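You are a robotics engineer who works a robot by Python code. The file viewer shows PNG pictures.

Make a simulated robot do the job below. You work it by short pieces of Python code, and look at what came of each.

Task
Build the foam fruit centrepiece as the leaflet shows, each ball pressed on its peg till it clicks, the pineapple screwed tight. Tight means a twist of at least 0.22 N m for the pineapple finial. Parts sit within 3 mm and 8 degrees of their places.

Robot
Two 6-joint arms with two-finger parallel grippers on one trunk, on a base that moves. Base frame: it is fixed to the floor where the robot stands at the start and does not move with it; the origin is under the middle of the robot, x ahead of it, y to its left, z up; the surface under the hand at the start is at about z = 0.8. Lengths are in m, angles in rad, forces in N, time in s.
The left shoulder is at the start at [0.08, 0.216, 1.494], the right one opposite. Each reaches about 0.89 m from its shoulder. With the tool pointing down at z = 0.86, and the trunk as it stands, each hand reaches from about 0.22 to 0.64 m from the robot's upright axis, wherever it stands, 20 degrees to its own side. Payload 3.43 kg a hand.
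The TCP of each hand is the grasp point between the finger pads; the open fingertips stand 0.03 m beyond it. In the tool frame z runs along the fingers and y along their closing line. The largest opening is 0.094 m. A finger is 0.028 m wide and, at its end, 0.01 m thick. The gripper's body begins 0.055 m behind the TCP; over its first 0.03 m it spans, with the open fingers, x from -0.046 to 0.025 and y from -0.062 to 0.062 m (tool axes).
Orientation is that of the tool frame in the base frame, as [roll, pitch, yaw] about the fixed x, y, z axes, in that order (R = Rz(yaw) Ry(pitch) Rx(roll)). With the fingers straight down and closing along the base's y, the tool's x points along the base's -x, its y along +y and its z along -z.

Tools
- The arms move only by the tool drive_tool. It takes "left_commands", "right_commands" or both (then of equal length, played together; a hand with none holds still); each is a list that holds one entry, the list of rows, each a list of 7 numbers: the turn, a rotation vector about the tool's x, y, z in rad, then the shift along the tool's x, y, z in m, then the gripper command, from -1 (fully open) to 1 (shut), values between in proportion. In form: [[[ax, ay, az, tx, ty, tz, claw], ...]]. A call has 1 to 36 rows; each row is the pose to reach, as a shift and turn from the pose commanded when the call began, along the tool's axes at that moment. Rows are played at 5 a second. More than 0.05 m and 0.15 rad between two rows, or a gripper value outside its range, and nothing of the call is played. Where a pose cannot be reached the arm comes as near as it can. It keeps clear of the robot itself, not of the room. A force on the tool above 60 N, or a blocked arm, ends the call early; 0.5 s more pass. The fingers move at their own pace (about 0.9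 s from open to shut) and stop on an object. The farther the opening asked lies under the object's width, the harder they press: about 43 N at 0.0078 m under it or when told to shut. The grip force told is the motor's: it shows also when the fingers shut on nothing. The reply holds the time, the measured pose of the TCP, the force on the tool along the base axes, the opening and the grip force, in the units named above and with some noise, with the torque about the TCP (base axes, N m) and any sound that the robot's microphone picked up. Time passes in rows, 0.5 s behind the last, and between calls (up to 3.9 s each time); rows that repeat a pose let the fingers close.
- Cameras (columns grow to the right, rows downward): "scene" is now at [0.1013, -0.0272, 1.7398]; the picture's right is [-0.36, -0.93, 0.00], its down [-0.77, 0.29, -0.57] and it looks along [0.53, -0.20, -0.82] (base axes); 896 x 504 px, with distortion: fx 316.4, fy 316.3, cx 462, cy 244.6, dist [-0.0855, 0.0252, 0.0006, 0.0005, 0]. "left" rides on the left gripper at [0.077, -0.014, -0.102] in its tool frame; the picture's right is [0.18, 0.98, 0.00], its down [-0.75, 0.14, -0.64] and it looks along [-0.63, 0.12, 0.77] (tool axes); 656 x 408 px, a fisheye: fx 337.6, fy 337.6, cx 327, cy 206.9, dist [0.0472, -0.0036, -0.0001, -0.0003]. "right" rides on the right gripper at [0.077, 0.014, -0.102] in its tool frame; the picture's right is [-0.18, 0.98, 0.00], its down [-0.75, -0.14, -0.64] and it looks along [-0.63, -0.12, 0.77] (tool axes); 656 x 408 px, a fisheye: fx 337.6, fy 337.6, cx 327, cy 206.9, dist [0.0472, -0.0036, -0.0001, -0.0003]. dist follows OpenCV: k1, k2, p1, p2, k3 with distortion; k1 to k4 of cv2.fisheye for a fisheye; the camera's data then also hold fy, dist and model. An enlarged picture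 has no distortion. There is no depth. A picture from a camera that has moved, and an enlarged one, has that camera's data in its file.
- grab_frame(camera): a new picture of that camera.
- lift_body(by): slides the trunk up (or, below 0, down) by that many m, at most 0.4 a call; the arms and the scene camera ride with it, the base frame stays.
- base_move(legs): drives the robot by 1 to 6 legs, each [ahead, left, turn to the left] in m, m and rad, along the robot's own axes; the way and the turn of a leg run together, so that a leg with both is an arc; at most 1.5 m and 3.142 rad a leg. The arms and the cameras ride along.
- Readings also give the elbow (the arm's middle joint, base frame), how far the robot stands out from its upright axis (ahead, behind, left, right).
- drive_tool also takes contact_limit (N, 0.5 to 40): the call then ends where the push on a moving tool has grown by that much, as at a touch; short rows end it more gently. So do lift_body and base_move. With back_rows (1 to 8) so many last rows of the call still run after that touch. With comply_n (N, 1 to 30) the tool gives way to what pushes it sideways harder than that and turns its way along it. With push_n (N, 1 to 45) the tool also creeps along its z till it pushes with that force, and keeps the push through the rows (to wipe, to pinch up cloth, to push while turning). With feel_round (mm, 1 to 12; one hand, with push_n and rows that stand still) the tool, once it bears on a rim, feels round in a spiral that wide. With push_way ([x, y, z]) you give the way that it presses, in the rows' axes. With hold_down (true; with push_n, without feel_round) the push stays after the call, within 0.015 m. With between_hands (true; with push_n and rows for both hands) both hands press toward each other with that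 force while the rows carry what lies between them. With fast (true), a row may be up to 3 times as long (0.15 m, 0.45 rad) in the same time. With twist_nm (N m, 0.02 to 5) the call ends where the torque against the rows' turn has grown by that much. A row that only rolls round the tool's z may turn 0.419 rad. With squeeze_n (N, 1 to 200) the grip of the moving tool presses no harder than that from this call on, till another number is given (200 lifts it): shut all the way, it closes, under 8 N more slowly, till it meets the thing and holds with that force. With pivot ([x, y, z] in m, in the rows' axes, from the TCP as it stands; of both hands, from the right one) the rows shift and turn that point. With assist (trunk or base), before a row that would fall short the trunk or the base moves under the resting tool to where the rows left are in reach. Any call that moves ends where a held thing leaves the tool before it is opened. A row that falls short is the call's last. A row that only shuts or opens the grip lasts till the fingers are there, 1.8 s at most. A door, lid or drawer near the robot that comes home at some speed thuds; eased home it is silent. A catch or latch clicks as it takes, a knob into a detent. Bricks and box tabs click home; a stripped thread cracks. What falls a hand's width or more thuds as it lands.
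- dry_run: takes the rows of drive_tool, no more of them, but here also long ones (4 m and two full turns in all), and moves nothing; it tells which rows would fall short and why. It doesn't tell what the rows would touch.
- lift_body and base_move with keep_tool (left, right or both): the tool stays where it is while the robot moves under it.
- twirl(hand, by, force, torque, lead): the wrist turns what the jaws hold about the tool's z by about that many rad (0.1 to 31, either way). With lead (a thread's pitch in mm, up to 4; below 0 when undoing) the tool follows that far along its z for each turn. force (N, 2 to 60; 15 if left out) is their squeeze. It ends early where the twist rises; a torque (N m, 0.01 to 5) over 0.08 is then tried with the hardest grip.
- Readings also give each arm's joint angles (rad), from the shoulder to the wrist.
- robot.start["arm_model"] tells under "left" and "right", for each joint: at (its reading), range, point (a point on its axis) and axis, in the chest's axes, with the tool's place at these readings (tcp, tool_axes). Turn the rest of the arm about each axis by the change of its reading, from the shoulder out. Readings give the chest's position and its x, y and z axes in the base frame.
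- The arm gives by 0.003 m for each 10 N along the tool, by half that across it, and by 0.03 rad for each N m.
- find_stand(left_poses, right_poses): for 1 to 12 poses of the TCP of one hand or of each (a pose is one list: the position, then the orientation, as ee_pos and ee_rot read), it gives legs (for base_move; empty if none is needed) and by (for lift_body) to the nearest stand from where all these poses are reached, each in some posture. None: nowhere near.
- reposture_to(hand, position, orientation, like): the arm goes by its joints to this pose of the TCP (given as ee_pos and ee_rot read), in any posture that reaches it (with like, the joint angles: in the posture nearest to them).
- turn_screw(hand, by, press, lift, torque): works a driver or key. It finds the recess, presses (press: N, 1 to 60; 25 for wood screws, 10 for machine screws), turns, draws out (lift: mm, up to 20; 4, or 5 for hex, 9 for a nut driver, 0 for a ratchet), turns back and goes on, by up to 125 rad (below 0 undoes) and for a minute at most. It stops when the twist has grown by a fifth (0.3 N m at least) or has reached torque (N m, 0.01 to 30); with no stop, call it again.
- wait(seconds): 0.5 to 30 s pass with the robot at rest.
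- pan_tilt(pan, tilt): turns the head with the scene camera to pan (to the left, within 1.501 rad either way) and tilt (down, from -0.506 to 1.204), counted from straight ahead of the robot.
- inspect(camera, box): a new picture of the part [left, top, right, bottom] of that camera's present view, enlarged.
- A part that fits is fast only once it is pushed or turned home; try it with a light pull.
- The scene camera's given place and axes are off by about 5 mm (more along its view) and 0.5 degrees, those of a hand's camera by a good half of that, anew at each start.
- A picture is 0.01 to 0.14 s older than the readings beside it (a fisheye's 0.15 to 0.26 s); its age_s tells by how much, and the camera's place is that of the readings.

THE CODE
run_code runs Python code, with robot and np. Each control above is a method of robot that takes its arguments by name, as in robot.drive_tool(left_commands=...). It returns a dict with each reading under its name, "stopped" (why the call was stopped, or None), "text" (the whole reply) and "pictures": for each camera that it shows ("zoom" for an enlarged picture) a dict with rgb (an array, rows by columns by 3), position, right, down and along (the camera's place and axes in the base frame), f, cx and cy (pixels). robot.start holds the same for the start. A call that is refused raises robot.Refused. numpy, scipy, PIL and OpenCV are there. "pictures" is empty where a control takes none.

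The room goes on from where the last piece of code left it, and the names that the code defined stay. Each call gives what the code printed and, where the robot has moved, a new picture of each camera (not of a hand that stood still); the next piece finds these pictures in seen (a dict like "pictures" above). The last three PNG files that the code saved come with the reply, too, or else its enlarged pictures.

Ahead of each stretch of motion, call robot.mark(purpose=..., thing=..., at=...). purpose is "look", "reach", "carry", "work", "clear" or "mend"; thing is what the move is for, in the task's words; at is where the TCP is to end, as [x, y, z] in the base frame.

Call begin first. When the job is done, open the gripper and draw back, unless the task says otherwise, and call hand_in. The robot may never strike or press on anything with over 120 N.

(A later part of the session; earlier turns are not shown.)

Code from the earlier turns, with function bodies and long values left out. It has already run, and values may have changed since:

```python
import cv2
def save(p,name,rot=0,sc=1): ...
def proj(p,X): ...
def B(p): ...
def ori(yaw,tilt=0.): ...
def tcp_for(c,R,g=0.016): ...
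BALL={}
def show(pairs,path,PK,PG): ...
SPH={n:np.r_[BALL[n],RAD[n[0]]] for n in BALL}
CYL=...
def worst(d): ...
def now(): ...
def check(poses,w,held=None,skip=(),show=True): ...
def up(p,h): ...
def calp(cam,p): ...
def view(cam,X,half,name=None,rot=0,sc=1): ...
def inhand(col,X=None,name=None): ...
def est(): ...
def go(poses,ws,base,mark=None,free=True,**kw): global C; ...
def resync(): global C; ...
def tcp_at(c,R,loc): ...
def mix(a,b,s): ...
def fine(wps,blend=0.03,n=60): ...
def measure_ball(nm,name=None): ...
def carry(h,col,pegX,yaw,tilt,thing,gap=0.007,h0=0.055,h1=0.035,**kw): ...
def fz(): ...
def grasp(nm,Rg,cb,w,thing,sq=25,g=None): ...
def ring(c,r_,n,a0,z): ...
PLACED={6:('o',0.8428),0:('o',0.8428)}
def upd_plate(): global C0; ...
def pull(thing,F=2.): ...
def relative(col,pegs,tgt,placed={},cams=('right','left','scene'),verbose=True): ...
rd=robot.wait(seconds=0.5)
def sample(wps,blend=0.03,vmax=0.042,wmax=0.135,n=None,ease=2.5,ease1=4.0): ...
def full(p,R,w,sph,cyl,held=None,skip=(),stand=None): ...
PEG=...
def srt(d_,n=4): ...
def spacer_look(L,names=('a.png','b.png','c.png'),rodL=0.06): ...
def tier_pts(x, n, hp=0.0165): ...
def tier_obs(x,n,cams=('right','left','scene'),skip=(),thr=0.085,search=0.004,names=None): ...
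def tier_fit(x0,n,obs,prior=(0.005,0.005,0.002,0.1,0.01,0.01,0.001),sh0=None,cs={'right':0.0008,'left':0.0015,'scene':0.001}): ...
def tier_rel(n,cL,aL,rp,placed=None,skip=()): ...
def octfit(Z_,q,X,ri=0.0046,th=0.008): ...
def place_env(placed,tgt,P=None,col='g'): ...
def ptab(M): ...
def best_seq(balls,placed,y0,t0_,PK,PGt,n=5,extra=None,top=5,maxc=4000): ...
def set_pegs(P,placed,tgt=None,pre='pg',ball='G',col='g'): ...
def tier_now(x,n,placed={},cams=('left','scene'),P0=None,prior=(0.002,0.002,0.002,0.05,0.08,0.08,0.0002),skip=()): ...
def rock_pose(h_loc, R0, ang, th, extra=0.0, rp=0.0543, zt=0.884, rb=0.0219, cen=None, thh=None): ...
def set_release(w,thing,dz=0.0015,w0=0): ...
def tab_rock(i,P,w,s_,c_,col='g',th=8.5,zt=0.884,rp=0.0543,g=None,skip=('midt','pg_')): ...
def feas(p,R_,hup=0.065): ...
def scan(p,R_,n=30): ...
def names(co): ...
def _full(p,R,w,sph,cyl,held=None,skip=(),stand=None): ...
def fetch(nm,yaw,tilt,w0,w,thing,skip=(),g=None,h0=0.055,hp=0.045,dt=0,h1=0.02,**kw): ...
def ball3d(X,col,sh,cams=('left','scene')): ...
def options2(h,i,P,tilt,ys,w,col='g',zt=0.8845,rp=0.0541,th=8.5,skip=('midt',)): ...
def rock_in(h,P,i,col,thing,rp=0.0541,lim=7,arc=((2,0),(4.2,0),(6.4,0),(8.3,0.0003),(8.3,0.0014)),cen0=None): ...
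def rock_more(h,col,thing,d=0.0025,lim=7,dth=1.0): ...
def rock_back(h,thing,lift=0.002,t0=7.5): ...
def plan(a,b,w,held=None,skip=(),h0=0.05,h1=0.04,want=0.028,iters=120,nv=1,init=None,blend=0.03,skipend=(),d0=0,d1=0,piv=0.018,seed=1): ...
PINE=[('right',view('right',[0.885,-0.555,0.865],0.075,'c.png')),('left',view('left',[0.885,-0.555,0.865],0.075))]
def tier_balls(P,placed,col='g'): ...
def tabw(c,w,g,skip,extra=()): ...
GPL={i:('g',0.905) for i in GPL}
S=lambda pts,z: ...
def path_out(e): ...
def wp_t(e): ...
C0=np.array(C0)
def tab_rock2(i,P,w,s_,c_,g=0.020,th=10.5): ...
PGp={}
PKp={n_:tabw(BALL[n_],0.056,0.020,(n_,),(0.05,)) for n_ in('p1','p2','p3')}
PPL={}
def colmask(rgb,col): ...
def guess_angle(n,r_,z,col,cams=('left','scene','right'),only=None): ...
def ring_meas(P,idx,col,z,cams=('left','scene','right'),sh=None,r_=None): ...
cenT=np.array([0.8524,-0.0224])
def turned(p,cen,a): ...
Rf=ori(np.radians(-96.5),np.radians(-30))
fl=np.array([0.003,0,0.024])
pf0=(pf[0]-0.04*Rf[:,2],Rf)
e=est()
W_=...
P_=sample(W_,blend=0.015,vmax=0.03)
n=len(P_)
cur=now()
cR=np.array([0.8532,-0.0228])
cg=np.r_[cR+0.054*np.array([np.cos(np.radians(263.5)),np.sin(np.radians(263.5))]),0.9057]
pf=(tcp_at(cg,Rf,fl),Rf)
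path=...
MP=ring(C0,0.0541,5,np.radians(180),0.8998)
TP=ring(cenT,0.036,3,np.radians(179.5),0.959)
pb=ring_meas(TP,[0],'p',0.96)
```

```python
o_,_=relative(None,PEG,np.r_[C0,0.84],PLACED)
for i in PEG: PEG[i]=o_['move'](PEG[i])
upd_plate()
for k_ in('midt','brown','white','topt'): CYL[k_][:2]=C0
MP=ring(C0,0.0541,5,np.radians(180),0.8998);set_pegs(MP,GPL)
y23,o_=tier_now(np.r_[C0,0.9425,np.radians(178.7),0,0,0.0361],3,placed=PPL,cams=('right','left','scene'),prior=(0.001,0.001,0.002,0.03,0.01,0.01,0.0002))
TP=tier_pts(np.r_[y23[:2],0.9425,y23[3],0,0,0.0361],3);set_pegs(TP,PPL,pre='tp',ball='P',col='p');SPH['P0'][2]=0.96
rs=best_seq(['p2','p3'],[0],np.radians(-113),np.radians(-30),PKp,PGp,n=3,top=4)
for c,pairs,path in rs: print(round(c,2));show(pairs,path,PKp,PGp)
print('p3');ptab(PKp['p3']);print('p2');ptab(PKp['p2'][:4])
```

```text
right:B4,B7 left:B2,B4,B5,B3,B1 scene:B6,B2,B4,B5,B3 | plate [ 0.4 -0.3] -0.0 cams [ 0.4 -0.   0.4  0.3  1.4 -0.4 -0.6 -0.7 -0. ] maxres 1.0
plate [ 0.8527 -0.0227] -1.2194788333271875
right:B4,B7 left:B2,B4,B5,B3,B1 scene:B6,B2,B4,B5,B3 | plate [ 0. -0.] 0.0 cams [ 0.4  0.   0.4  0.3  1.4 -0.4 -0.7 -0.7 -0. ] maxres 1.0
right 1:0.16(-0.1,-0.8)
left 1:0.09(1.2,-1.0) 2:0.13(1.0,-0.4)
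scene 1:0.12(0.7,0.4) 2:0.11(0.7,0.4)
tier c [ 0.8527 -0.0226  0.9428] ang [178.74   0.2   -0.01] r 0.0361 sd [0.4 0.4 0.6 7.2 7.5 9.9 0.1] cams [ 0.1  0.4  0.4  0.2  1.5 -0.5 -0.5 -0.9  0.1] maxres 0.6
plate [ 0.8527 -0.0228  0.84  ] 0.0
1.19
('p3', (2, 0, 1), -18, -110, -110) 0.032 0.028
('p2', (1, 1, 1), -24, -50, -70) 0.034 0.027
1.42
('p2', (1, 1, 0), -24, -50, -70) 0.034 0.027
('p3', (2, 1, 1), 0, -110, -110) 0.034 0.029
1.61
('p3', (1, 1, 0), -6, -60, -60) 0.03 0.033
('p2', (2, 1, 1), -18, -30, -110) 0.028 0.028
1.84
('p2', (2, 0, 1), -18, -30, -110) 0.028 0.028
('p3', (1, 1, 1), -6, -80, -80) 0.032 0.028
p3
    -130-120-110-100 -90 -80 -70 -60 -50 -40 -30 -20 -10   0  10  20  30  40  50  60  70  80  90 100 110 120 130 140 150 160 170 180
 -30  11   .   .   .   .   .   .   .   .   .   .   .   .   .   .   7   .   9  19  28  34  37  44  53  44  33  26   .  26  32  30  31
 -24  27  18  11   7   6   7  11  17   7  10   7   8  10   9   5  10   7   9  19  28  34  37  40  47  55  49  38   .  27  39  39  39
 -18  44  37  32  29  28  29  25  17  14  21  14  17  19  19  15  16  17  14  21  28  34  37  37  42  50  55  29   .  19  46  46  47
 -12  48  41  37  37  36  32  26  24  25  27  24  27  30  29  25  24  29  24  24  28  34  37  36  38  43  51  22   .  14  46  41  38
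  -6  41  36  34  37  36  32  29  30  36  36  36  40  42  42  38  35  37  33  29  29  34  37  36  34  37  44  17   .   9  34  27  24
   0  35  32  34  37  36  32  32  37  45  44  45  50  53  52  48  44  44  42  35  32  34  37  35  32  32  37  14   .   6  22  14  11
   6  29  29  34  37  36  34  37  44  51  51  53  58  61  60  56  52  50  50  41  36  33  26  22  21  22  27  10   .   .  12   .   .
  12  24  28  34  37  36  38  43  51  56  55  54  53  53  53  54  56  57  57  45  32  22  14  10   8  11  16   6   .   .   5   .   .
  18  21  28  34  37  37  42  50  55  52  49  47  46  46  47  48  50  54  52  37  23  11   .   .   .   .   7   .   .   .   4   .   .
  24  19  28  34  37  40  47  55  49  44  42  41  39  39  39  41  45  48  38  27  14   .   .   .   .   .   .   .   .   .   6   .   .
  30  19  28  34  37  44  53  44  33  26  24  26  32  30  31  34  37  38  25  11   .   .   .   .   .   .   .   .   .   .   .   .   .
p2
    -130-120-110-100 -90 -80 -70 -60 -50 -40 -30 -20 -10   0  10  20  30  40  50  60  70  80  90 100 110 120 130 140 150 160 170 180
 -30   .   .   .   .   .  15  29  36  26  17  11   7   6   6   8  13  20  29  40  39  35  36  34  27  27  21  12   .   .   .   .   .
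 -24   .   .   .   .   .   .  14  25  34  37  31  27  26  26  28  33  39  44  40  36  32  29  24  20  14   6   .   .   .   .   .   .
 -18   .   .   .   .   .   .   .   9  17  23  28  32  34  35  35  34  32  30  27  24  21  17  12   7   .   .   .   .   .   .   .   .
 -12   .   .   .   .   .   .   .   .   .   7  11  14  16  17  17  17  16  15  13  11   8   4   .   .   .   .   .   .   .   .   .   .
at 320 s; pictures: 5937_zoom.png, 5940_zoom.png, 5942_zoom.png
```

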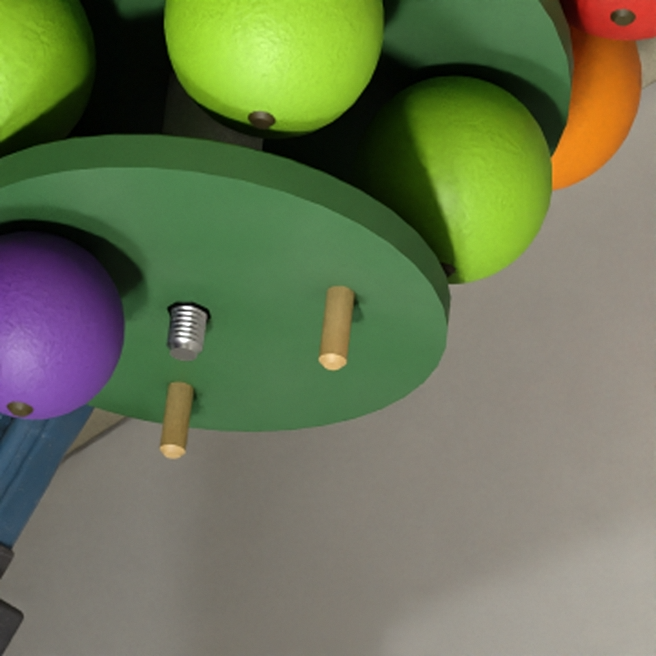

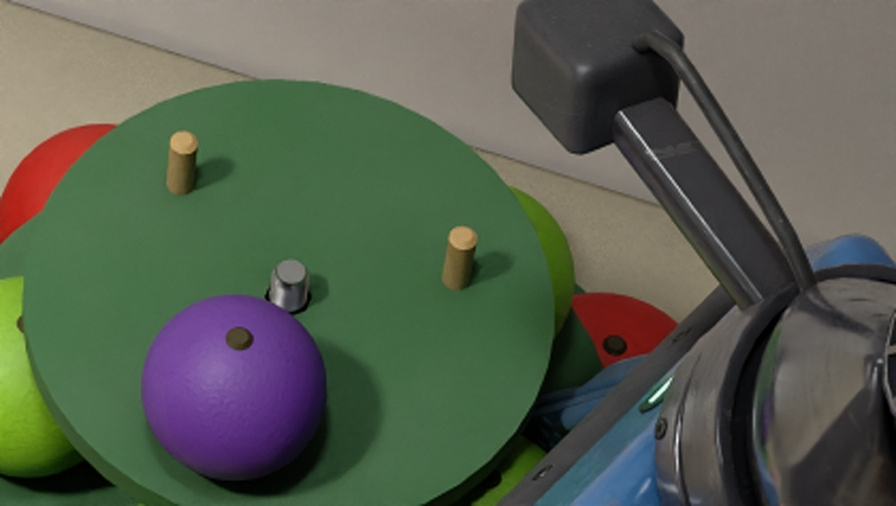

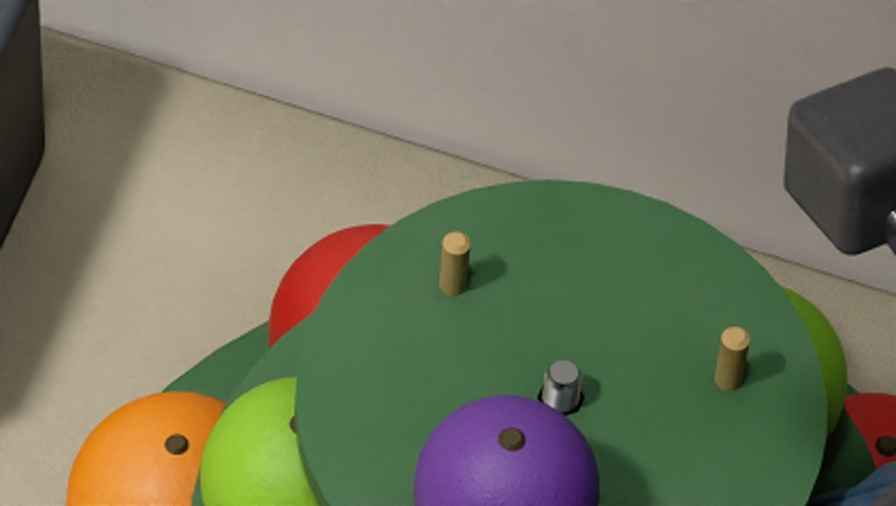

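```python
PINE.append(('left',view('left',[0.885,-0.555,0.865],0.075)))
print([(c,Z['position'].round(2) if hasattr(Z['position'],'round') else Z['position']) for c,Z in PINE])
def ymask(rgb):
    f=cv2.GaussianBlur(rgb.astype(np.float32),(0,0),0.8)+2;return ((f[...,0]-f[...,2])/f.sum(2)>0.36)&(f[...,1]/f[...,0]>0.55)
def gmask(rgb):
    f=cv2.GaussianBlur(rgb.astype(np.float32),(0,0),0.8)+2;return (f[...,1]-f[...,0])/f.sum(2)>0.12
use=[PINE[0],PINE[3]]
def prof(cxy,views,zs):
    out=[];ph=np.linspace(0,2*np.pi,48,endpoint=False);rs_=np.arange(0,0.03,0.0002)
    for z in zs:
        X=np.stack([cxy[0]+rs_[:,None]*np.cos(ph),cxy[1]+rs_[:,None]*np.sin(ph),np.full((len(rs_),48),z)],-1).reshape(-1,3);ok=np.ones(len(X),bool)
        for q,m in views:
            uv=np.round(proj(q,X)).astype(int);ins=(uv[:,0]>=0)&(uv[:,0]<m.shape[1])&(uv[:,1]>=0)&(uv[:,1]<m.shape[0]);v=np.ones(len(X),bool);v[ins]=m[uv[ins,1],uv[ins,0]];ok&=v
        good=ok.reshape(len(rs_),48).mean(1)>0.96;out.append(rs_[np.argmin(good)] if not good.all() else 0.03)
    return np.array(out)
VW=[(calp(c,Z),cv2.morphologyEx((ymask(Z['rgb'])|gmask(Z['rgb'])).astype(np.uint8),cv2.MORPH_CLOSE,np.ones((5,5)))>0) for c,Z in use]
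zs=np.arange(0.81,0.89,0.008);best=max((prof((x,y),VW,zs).sum(),x,y) for x in np.arange(0.875,0.895,0.002) for y in np.arange(-0.567,-0.545,0.002))
best=max((prof((x,y),VW,zs).sum(),x,y) for x in best[1]+np.arange(-0.0015,0.0016,0.0005) for y in best[2]+np.arange(-0.0015,0.0016,0.0005));print(best)
PN=np.array(best[1:]);zs=np.arange(0.804,0.94,0.003);print(list(zip(zs.round(3).tolist(),(prof(PN,VW,zs)*1000).round(1).tolist())))
save(PINE[-1][1],'a.png',2)
```

```text
[('right', array([ 0.61, -0.56,  0.98])), ('left', array([0.68, 0.29, 1.2 ])), ('right', array([ 0.62, -0.63,  0.97])), ('right', array([ 0.74, -0.53,  1.  ])), ('left', array([0.68, 0.29, 1.2 ]))]
(np.float64(0.0862), np.float64(0.8895000000000001), np.float64(-0.5555))
[(0.804, 1.0), (0.807, 4.8), (0.81, 8.4), (0.813, 8.8), (0.816, 9.0), (0.819, 9.2), (0.822, 9.2), (0.825, 9.0), (0.828, 9.0), (0.831, 9.2), (0.834, 9.2), (0.837, 9.6), (0.84, 10.6), (0.843, 12.2), (0.846, 13.8), (0.849, 16.0), (0.852, 17.2), (0.855, 14.4), (0.858, 17.6), (0.861, 9.2), (0.864, 6.8), (0.867, 1.0), (0.87, 0.4), (0.873, 2.2), (0.876, 0.4), (0.879, 2.0), (0.882, 0.4), (0.885, 0.0), (0.888, 0.4), (0.891, 0.0), (0.894, 0.0), (0.897, 4.2), (0.9, 8.6), (0.903, 11.8), (0.906, 13.8), (0.909, 8.2), (0.912, 9.0), (0.915, 8.8), (0.918, 9.4), (0.921, 8.6), (0.924, 2.8), (0.927, 0.0), (0.93, 0.0), (0.933, 0.0), (0.936, 0.0), (0.939, 0.0)]
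at 320 s; pictures: a.png
```

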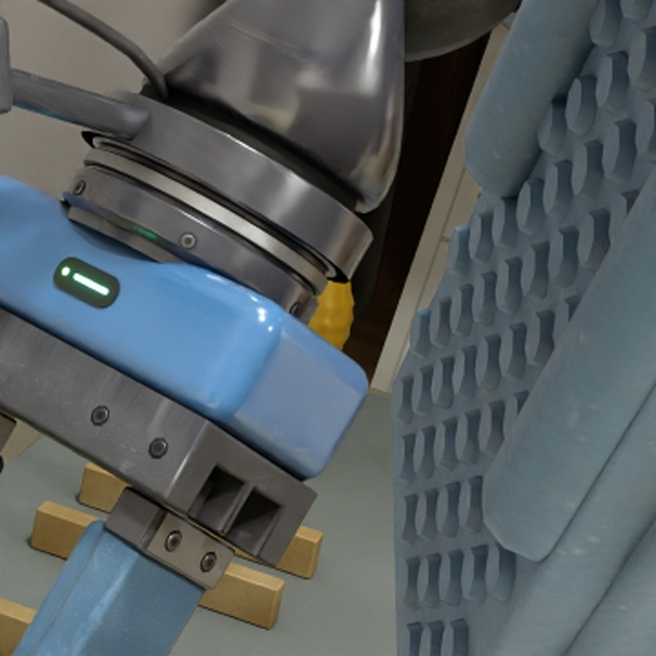

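```python
from scipy.ndimage import binary_fill_holes
def pmask(rgb):
    f=cv2.GaussianBlur(rgb.astype(np.float32),(0,0),0.8)+2;s=f.sum(2)
    m=(((f[...,0]-f[...,2])/s>0.33)&(f[...,1]/f[...,0]>0.58))|((f[...,1]-f[...,0])/s>0.1)
    return binary_fill_holes(cv2.morphologyEx(m.astype(np.uint8),cv2.MORPH_CLOSE,np.ones((7,7)))>0)
use=[PINE[0],PINE[1],PINE[3]];VW=[(calp(c,Z),pmask(Z['rgb'])) for c,Z in use]
zs=np.arange(0.812,0.89,0.008);best=max((prof((x,y),VW,zs).sum(),x,y) for x in np.arange(0.875,0.897,0.002) for y in np.arange(-0.567,-0.545,0.002))
best=max((prof((x,y),VW,zs).sum(),x,y) for x in best[1]+np.arange(-0.0015,0.0016,0.0005) for y in best[2]+np.arange(-0.0015,0.0016,0.0005));print(best)
PN=np.array(best[1:]);zs=np.arange(0.804,0.94,0.003);pr=prof(PN,VW,zs);print(list(zip(zs.round(3).tolist(),(pr*1000).round(1).tolist())))
for (c,Z),(q,m),nm_ in zip(use,VW,('a.png','b.png','c.png')):
    im=Z['rgb'].copy()
    for z,r_ in zip(zs[::2],pr[::2]):
        for u,v in proj(q,np.array([[PN[0]+r_*np.cos(a),PN[1]+r_*np.sin(a),z] for a in np.arange(0,6.28,0.15)])): cv2.circle(im,(int(round(u)),int(round(v))),1,(0,255,255),-1)
    save(im,nm_,0,1.2)
```

```text
(np.float64(0.15480000000000002), np.float64(0.8915), np.float64(-0.5565))
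[(0.804, 0.0), (0.807, 7.2), (0.81, 10.4), (0.813, 10.4), (0.816, 10.4), (0.819, 10.6), (0.822, 10.0), (0.825, 10.2), (0.828, 10.2), (0.831, 10.0), (0.834, 10.0), (0.837, 10.4), (0.84, 11.8), (0.843, 14.0), (0.846, 16.2), (0.849, 17.6), (0.852, 19.0), (0.855, 19.8), (0.858, 20.6), (0.861, 21.2), (0.864, 21.4), (0.867, 21.6), (0.87, 21.4), (0.873, 20.8), (0.876, 20.2), (0.879, 19.2), (0.882, 18.2), (0.885, 16.8), (0.888, 15.0), (0.891, 13.0), (0.894, 10.0), (0.897, 9.6), (0.9, 11.4), (0.903, 13.0), (0.906, 14.0), (0.909, 12.0), (0.912, 9.2), (0.915, 9.4), (0.918, 9.8), (0.921, 7.4), (0.924, 0.4), (0.927, 0.0), (0.93, 0.0), (0.933, 0.0), (0.936, 0.0), (0.939, 0.0)]
at 320 s; pictures: a.png, b.png, c.png
```

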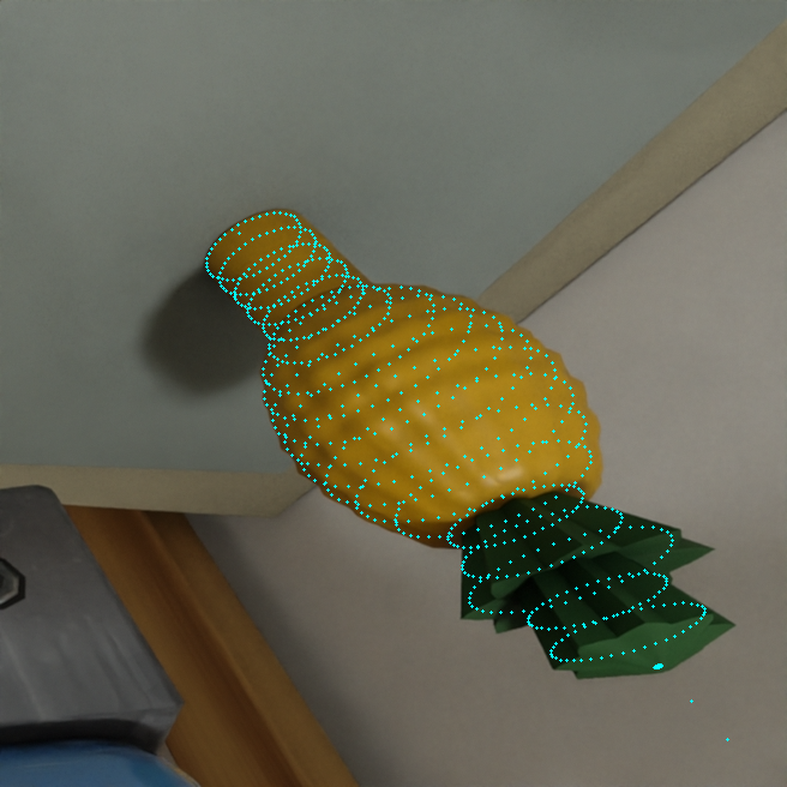

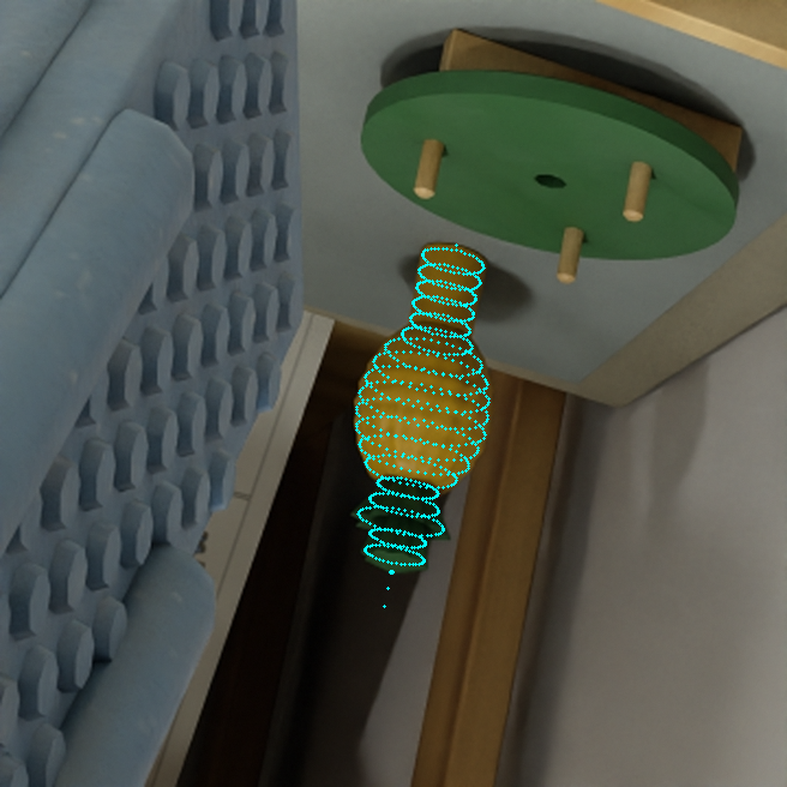

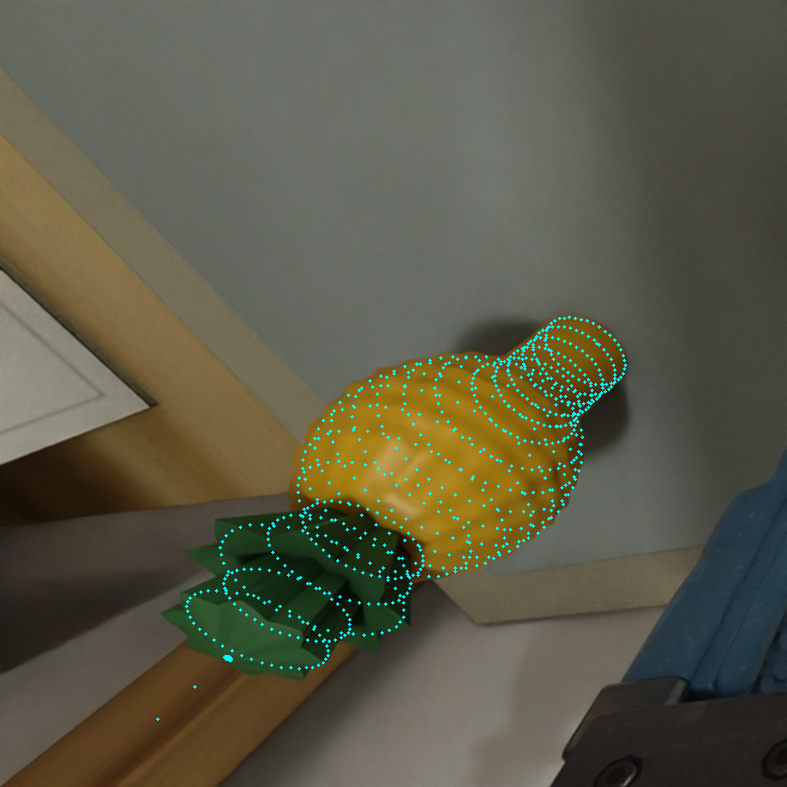

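```python
CYL['pine']=[PN[0],PN[1],0.024,0.806,0.925]
resync();e=est();a1=turned(e,cR,np.radians(3.5));a1=(a1[0]-0.008*a1[1][:,2],a1[1]);a2=(a1[0]-0.035*a1[1][:,2],a1[1])
nm='p3';Rg=ori(np.radians(-112),np.radians(-8));pre=(up(tcp_for(BALL[nm],Rg,0.020),0.045),Rg)
W2=plan((a2[0]-0.01*a2[1][:,2],a2[1]),pre,0.056,h0=0.002,h1=0.02,nv=1,iters=200,want=0.035)
W_=[e,a1,a2]+W2[2:];F_=fine(W_,n=80);print([worst(full(*p_,0.0525,SPH,CYL)) for p_ in F_[:12]]);c_=check(F_[4:],0.054)
P_=sample(W_,blend=0.02,ease=4.5);n=len(P_);print(n,[round(np.linalg.norm(p_[0]-e[0]),3) for p_ in P_[:6]])
```

```text
via [0. 0. 0. 0. 0.] cost 0.5
[(0.012, 'f:G1'), (0.013, 'f:G1'), (0.015, 'f:G1'), (0.017, 'f:G1'), (0.021, 'f:G1'), (0.026, 'f:G1'), (0.03, 'f:topt'), (0.032, 'f:topt'), (0.039, 'f:topt'), (0.048, 'f:topt'), (0.056, 'f:topt'), (0.065, 'self')]
clear (0.022, 'f:G1') []
17 [np.float64(0.001), np.float64(0.006), np.float64(0.029), np.float64(0.058), np.float64(0.091), np.float64(0.128)]
at 320 s; pictures: none, as the robot has not moved
```

```python
P2=sample([a2]+W2[2:],blend=0.02,ease=0.6)
P_=[mix(e,a1,0.3),a1,mix(a1,a2,0.42),a2]+P2;n=len(P_)
robot.mark(purpose='reach',thing='purple ball',at=[float(x) for x in B(pre[0])])
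go(P_+[P_[-1]]*2,np.r_[np.interp(np.arange(n),[0,6,n-3,n],[0.0525,0.0525,0.056,0.056]),0.056,0.056],e,('reach','purple ball'))
cb=measure_ball(nm,'a.png')
gb=ring_meas(MP,[0,1,2,3,4],'g',0.905,cams=('scene','left'));pb=ring_meas(TP,[0],'p',0.96,cams=('scene','left'))
view('left',np.r_[C0,0.91],0.1,'b.png',rot=2);
```

```text
t 324.7 stop None | tcp(T) [ 0.7734 -0.5445  0.889 ] F(T) [0.3 0.5 0.3] Tq [-0.02, 0.0, 0.01] open 0.0556 grip 0.0 H 1.4934
   > right joints allow a turn about the tool's z of: [1.745, -4.189]
   > stops so far: 1, the hardest at 70 N
   meas-cmd [4.  0.6 8.7] [-7.6  0.1 -6.8]  meas-aim (array([ 0.1,  1. , -1.1]), array([  1. ,   5.5, -10.1]))
p3 by size [ 0.7761 -0.5399  0.8264] by height [ 0.7758 -0.5403  0.8252] prior [ 0.7751 -0.5418  0.8252] n 180 dot [ 0.7758 -0.5401  0.8443]
right: left:B2,B4,B5,B3,B1 scene:B6,B2,B4,B7,B5,B3 | plate [-0.4 -0.1] 0.04 cams [-0.   0.  -0.   0.5  1.4 -0.2 -0.3 -0.7  0.3] maxres 0.9
g 0 [ 0.7978 -0.0227  0.9049] r 0.0545 ang0 179.8 [('scene', 132), ('left', 148)]
g 4 [0.8354 0.0287 0.905 ] r 0.0542 ang0 180.2 [('scene', 76), ('left', 176)]
right: left:B2,B4,B5,B3,B1 scene:B6,B2,B4,B7,B5,B3 | plate [-0.4 -0.1] 0.04 cams [-0.   0.   0.   0.5  1.4 -0.2 -0.3 -0.7  0.3] maxres 0.9
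p 0 [ 0.8165 -0.0223  0.9601] r 0.0358 ang0 179.1 [('scene', 171), ('left', 170)]
at 325 s; pictures: scene, right, a.png, b.png
```

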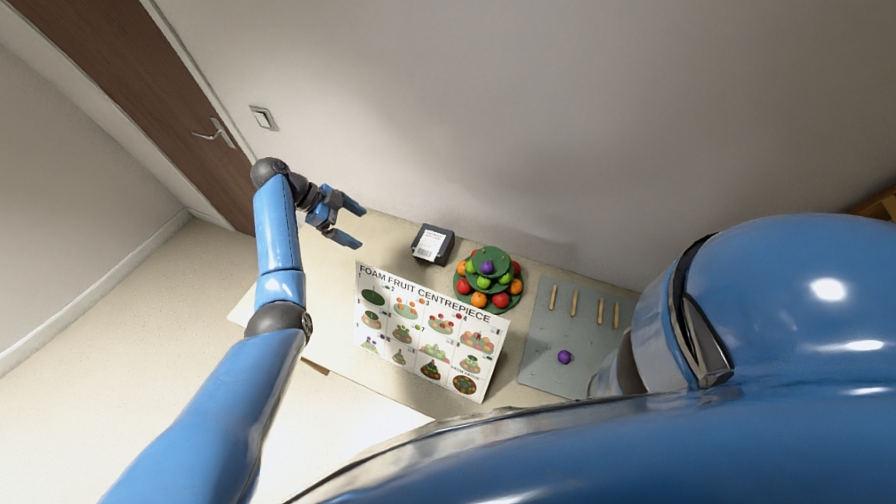

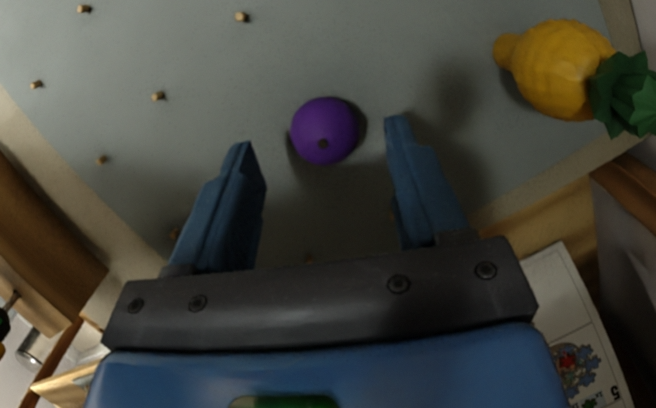

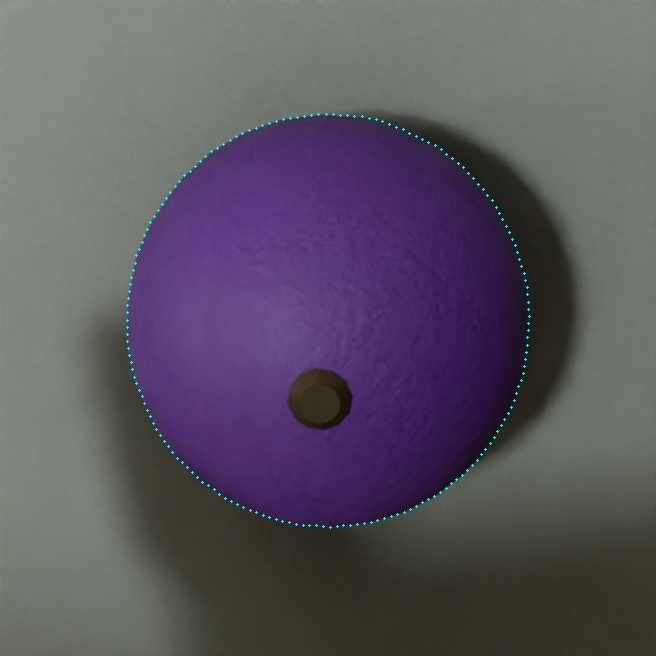

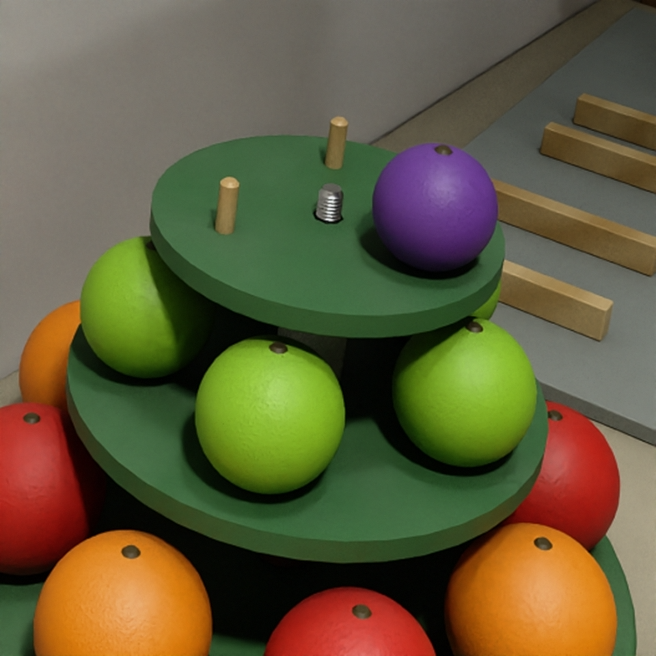

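```python
print(now()[0],rd['right_opening'],nm,cb,'p3' in SPH,PPL)
PINE.append(('right',view('right',[PN[0],PN[1],0.865],0.075)))
K=dict(rp=0.0361,zt=0.9425,rb=0.0189,cen=y23[:2]);lc=np.array([0,0,0.020]);ang=y23[3]+2*np.pi*2/3
set_pegs(TP,PPL,2,pre='tp',ball='P',col='p');SPH['P0'][2]=0.96
for y in(-120,-115,-110):
    R_=ori(np.radians(y),np.radians(-8));p0=rock_pose(lc,R_,ang,0,**K)
    print(y,srt(full(*p0,0.048,SPH,CYL))[:3],srt(full(*rock_pose(lc,R_,ang,np.radians(10),0.003,**K),0.038,SPH,CYL,skip=('topt',)))[:3],srt(full(up(p0[0],0.06),R_,0.048,SPH,CYL))[:2])
print(list(SPH),list(CYL))
```

```text
[ 0.7742 -0.5435  0.8889] 0.0556 p3 [ 0.7759 -0.5401  0.8258] True {0: ('p', 0.9605)}
-120 [(0.026, 'leaf'), (0.028, 'f:topt'), (0.037, 'f:white')] [(0.032, 'f:white'), (0.035, 'leaf'), (0.037, 'f:rod')] [(0.033, 'leaf'), (0.068, 'wall')]
-115 [(0.027, 'leaf'), (0.028, 'f:topt'), (0.035, 'f:white')] [(0.031, 'f:white'), (0.035, 'f:rod'), (0.036, 'leaf')] [(0.034, 'leaf'), (0.07, 'q6')]
-110 [(0.027, 'leaf'), (0.028, 'f:topt'), (0.033, 'f:white')] [(0.029, 'f:white'), (0.033, 'f:rod'), (0.037, 'leaf')] [(0.034, 'leaf'), (0.069, 'q6')]
['p3', 'p2', 'B6', 'B0', 'B2', 'B4', 'B7', 'B5', 'B3', 'B1', 'G3', 'G0', 'G1', 'G4', 'G2', 'P0'] ['pine', 'rod', 'plate', 'brown', 'midt', 'bars', 'white', 'bars2', 'topt', 'tp1']
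at 325 s; pictures: 6062_zoom.png
```

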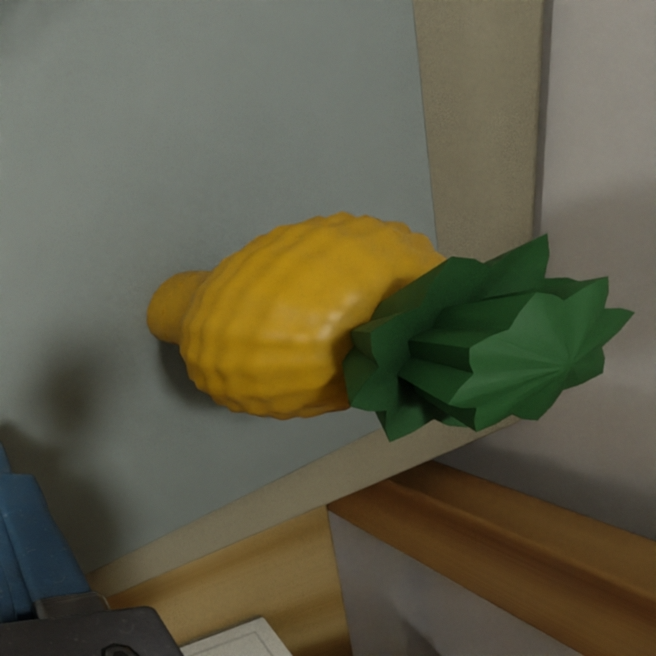

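```python
h=grasp(nm,Rg,cb,0.056,'purple ball',g=0.0195)
carry(h,'p',TP[2],-116,-8,'purple ball',gap=0.009,h0=0.06,h1=0.035,settle=2,minc=0.022,nv=2,iters=400,want=0.034)
o_,h=relative('p',TP,2,PPL);view('left',up(TP[2],0.01),0.07,'b.png',rot=2);view('right',TP[2],0.05,'a.png');
```

```text
clear (0.041, 'h:pine') []
t 327.6 stop None | tcp(T) [ 0.7744 -0.5427  0.847 ] F(T) [0.1 0.4 0.6] Tq [-0.01, -0.04, 0.01] open 0.0362 grip 24.6 H 1.4934
   > right joints allow a turn about the tool's z of: [1.745, -4.014]
   > stops so far: 1, the hardest at 70 N
   meas-cmd [ 4.4 -0.2  9.6] [-5.  -1.1  0.6]  meas-aim (array([ 0.4, -0.4,  0.9]), array([ 2.6, -1.1,  7.4]))
held [ 0.7761 -0.541   0.827 ] loc [-0.6 -0.  19.6] axis [ 0.0275 -0.0081  1.0049] 105
seat (0.023, 'f:topt')
via [-0.     0.003 -0.014  0.018  0.     0.002  0.018 -0.006  0.     0.   ] cost 0.71
clear (0.03, 'leaf') []
rows 21
t 332.0 stop None | tcp(T) [0.873  0.006  1.0096] F(T) [-0.8 -0.2  0.1] Tq [-0.04, -0.01, -0.03] open 0.0362 grip 25.0 H 1.4934
   > right joints allow a turn about the tool's z of: [0.349, -5.585]
   > stops so far: 1, the hardest at 70 N
   meas-cmd [2.8 1.7 5.5] [ 0.5 -3.7 -1.3]  meas-aim (array([2.4, 0.1, 2.9]), array([ 9.1,  1. , -3.8]))
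right:B0,held left:1,2,B0,held scene:2,B0,held | plate [0.3 0.4] 0.01 cams [ 0.3  0.7 -0.6  0.3  0.9 -1.  -0.6 -1.3 -0.6] maxres 1.3
off [ 1.8 -0.7] +- [0.4 0.4] gap 12.8 axis [-0.017 -0.048] loc [-0.6 -0.  19.6]
at 332 s; pictures: scene, right, b.png, a.png
```

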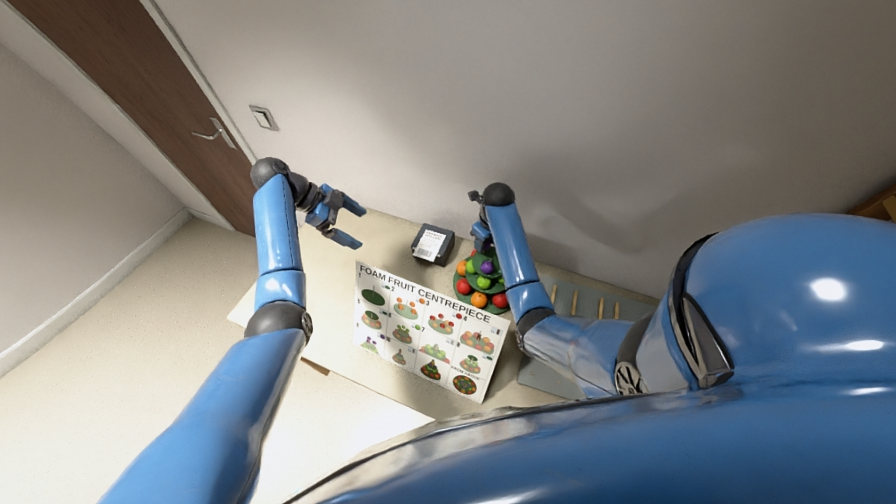

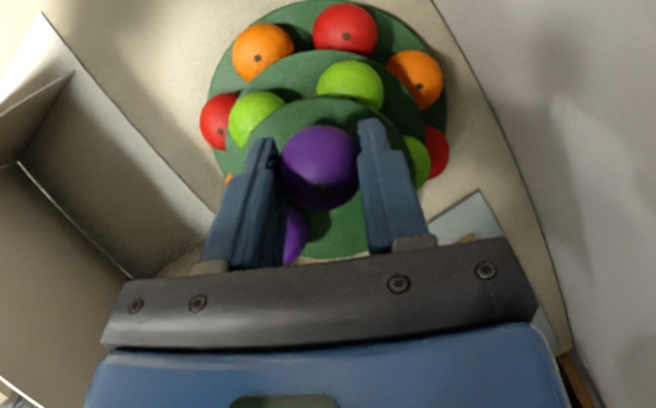

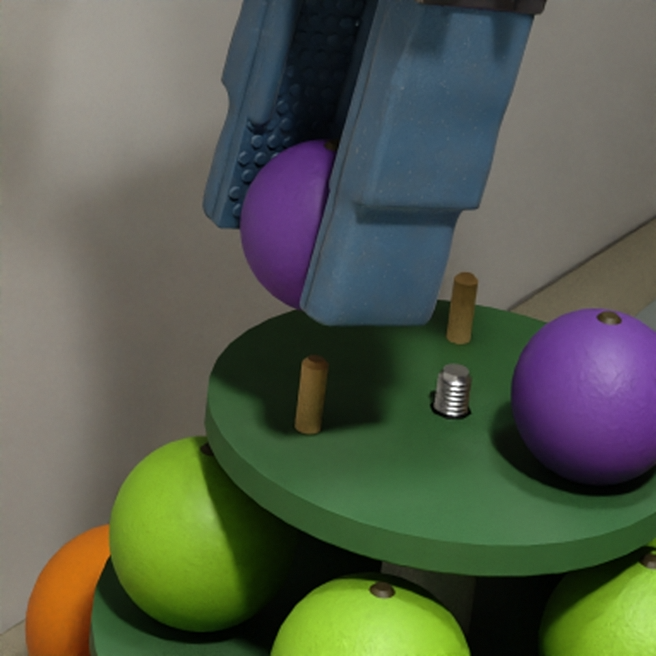

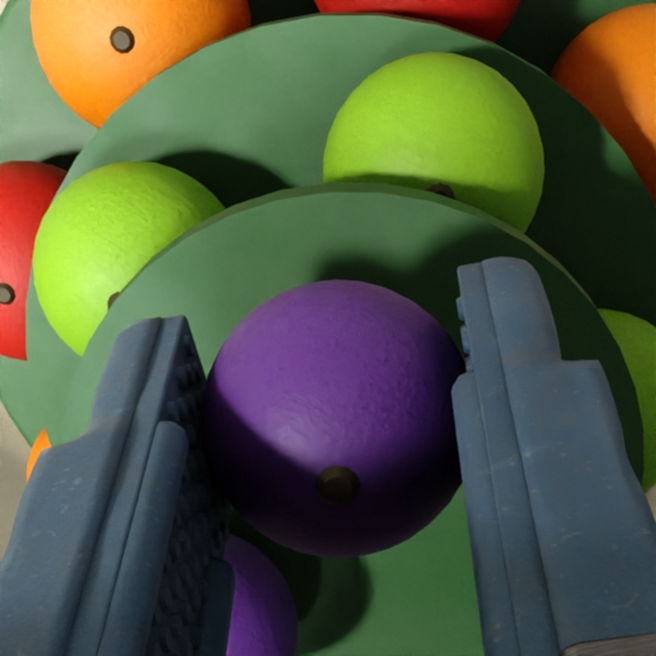

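```python
im=np.clip((h['Z']['rgb'].astype(float)/255)**0.55*255,0,255).astype(np.uint8).copy();u,v=h['uv'];cv2.circle(im,(int(round(u)),int(round(v))),2,(0,255,255),-1)
pu=proj(calp('right',h['Z']),up(h['c'],0.019));cv2.circle(im,(int(round(pu[0])),int(round(pu[1]))),2,(255,255,0),-1);print(h['uv'],pu);save(im,'a.png',0,1.5)
```

```text
[334.2678 436.328 ] [330.6102 426.4779]
at 332 s; pictures: a.png
```

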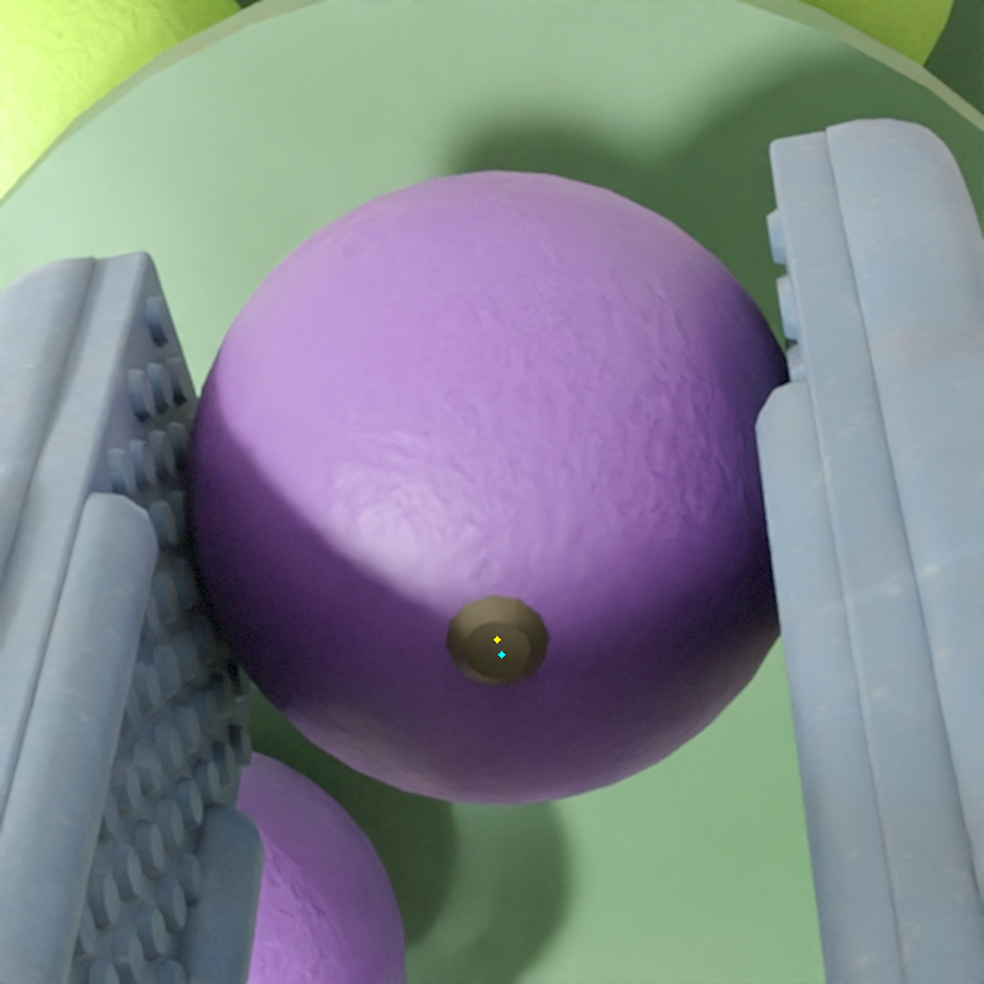

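```python
h['axis']=np.array([0,0,1.])
ok=rock_in(h,TP,2,'p','purple ball',rp=0.0361,arc=((2.5,0),(5,0),(7.5,0),(10,0.0005),(10.3,0.0018),(10.3,0.0032)))
view('left',np.r_[C0,0.93],0.08,'b.png',rot=2);
```

```text
t 335.1 stop None | tcp(T) [0.8745 0.0116 0.9739] F(T) [-0.3  0.5  3.8] Tq [0.02, 0.02, -0.03] open 0.0362 grip 24.5 H 1.494
   > right joints allow a turn about the tool's z of: [0.349, -5.585]
   > heard: snap
   > stops so far: 1, the hardest at 70 N
   meas-cmd [2.5 1.3 8.7] [-0.7 -5.  -2.7]  meas-aim (array([-0.4, -0.5,  3.2]), array([-1.1, -1.4, -1.4]))
ball below level seat 5.0 loc [-0.6 -0.  19.6] axis [0.077 0.097 0.998] HEARD snap
at 335 s; pictures: scene, right, b.png
```

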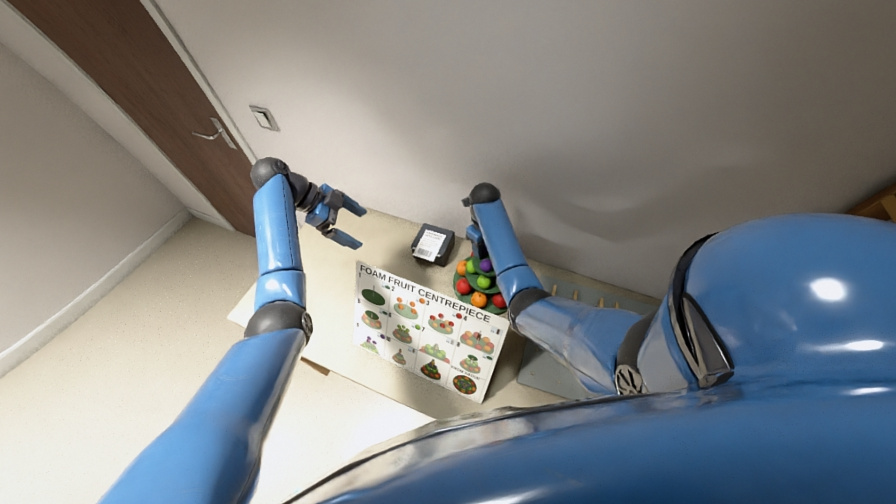

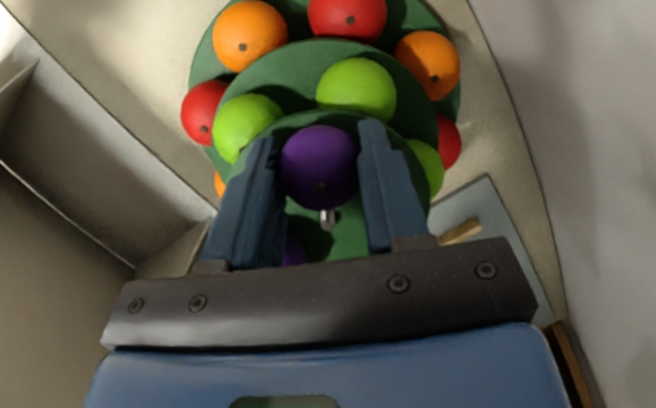

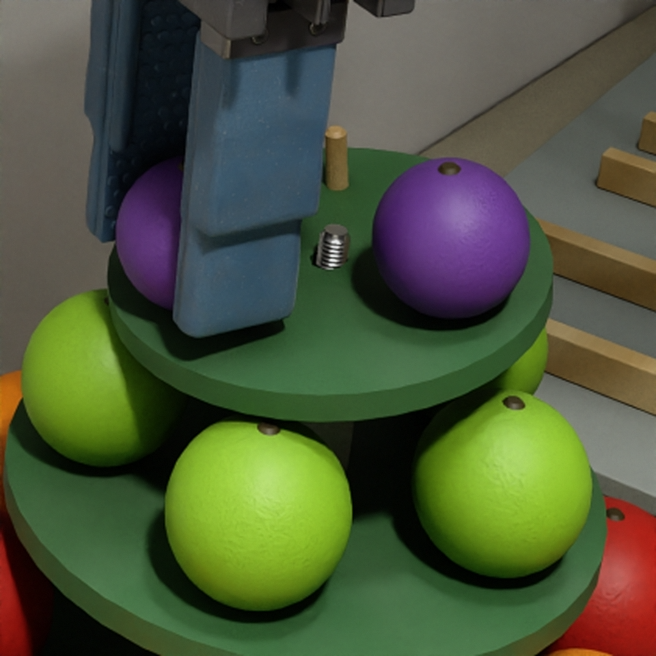

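```python
rock_back(h,'purple ball',t0=8.5,lift=0.0016)
PPL[2]=('p',0.9602);PPL[0]=('p',0.9602);set_pegs(TP,PPL,pre='tp',ball='P',col='p')
for k_ in('P0','P2'): SPH[k_][2]=0.9602
hh=inhand('p');print(hh['c']);pb=ring_meas(TP,[0],'p',0.961,cams=('scene','left'))
view('left',np.r_[C0,0.93],0.08,'b.png',rot=2);
```

```text
t 336.4 stop None | tcp(T) [0.8707 0.0058 0.9801] F(T) [-0.2  0.1 -0.1] Tq [0.02, -0.01, 0.01] open 0.0362 grip 24.1 H 1.4935
   > right joints allow a turn about the tool's z of: [0.349, -5.585]
   > stops so far: 1, the hardest at 70 N
   meas-cmd [2.  1.5 4.2] [-6.2 -3.7 -4.9]  meas-aim (array([-0.5,  0.4, -2.5]), array([-5.6,  1.3, -2.3]))
mean F [-0.2  0.1 -0.1] 
[0.8715 0.0094 0.9594]
right:B0,B2,B7,B3,B1 left:B2,B4,B5,B3,B1 scene:B2,B4,B5,B3 | plate [0.2 0.8] -0.03 cams [ 0.6  0.4 -0.1 -0.4  1.5 -0.1 -0.7 -1.2 -0.3] maxres 1.2
p 0 [ 0.8168 -0.021   0.9606] r 0.0361 ang0 178.4 [('scene', 169), ('left', 167)]
at 336 s; pictures: scene, right, b.png
```

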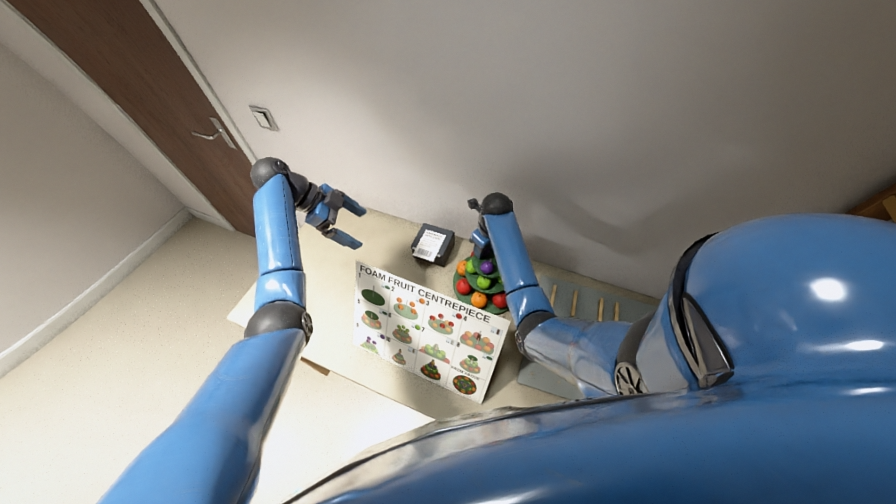

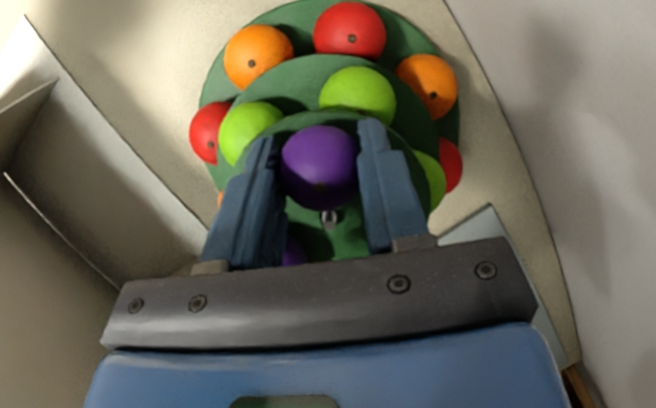

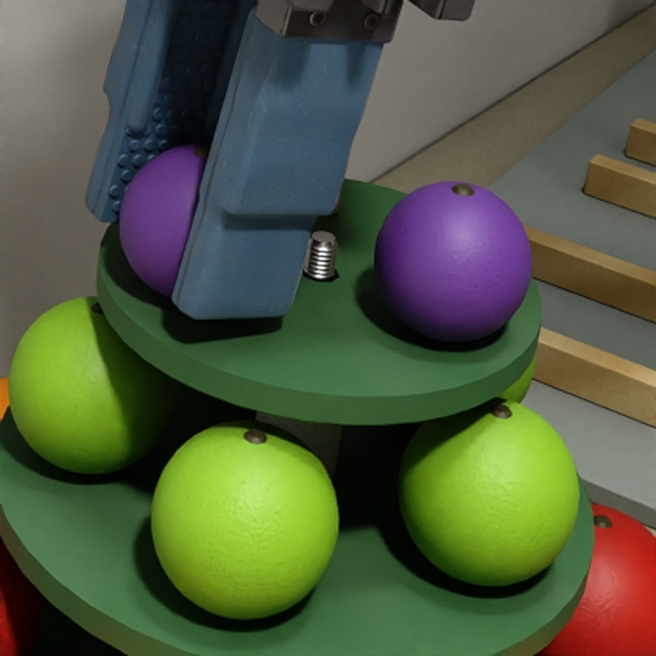

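```python
cur=now();z0=pb[0][2]
go([(up(cur[0],z),cur[1]) for z in(0.0013,0.0022,0.0022,0.0022)],0,cur,('work','light pull on the purple ball'),free=False);print(fz())
hh=inhand('p');print(hh['c']);pb=ring_meas(TP,[0],'p',0.962,cams=('scene','left'));print('other purple rose mm',(pb[0][2]-z0)*1000)
view('left',np.r_[C0,0.93],0.08,'b.png',rot=2);
```

```text
t 337.3 stop None | tcp(T) [0.8717 0.006  0.9812] F(T) [-0.2 -0.2 -0.6] Tq [0.06, -0.01, 0.02] open 0.0362 grip 24.3 H 1.4936
   > right joints allow a turn about the tool's z of: [0.349, -5.585]
   > stops so far: 1, the hardest at 70 N
   meas-cmd [3.3 0.9 4.4] [-8.  -1.8 -3.7]  meas-aim (array([ 1.3, -0.6,  0.2]), array([-1.8,  1.9,  1.2]))
[-0.4981  0.0696 -0.6   ]
[0.8728 0.0087 0.9617]
right:B0,B2,B7,B3,B1 left:B2,B4,B5,B3,B1 scene:B2,B4,B5,B3 | plate [0.5 0.2] -0.02 cams [ 0.8 -0.1 -0.1 -0.5  1.8 -0.3 -0.9 -0.7 -0.3] maxres 1.2
p 0 [ 0.8175 -0.0212  0.963 ] r 0.0357 ang0 177.8 [('scene', 170), ('left', 168)]
other purple rose mm 2.4816314340955214
at 337 s; pictures: scene, b.png
```

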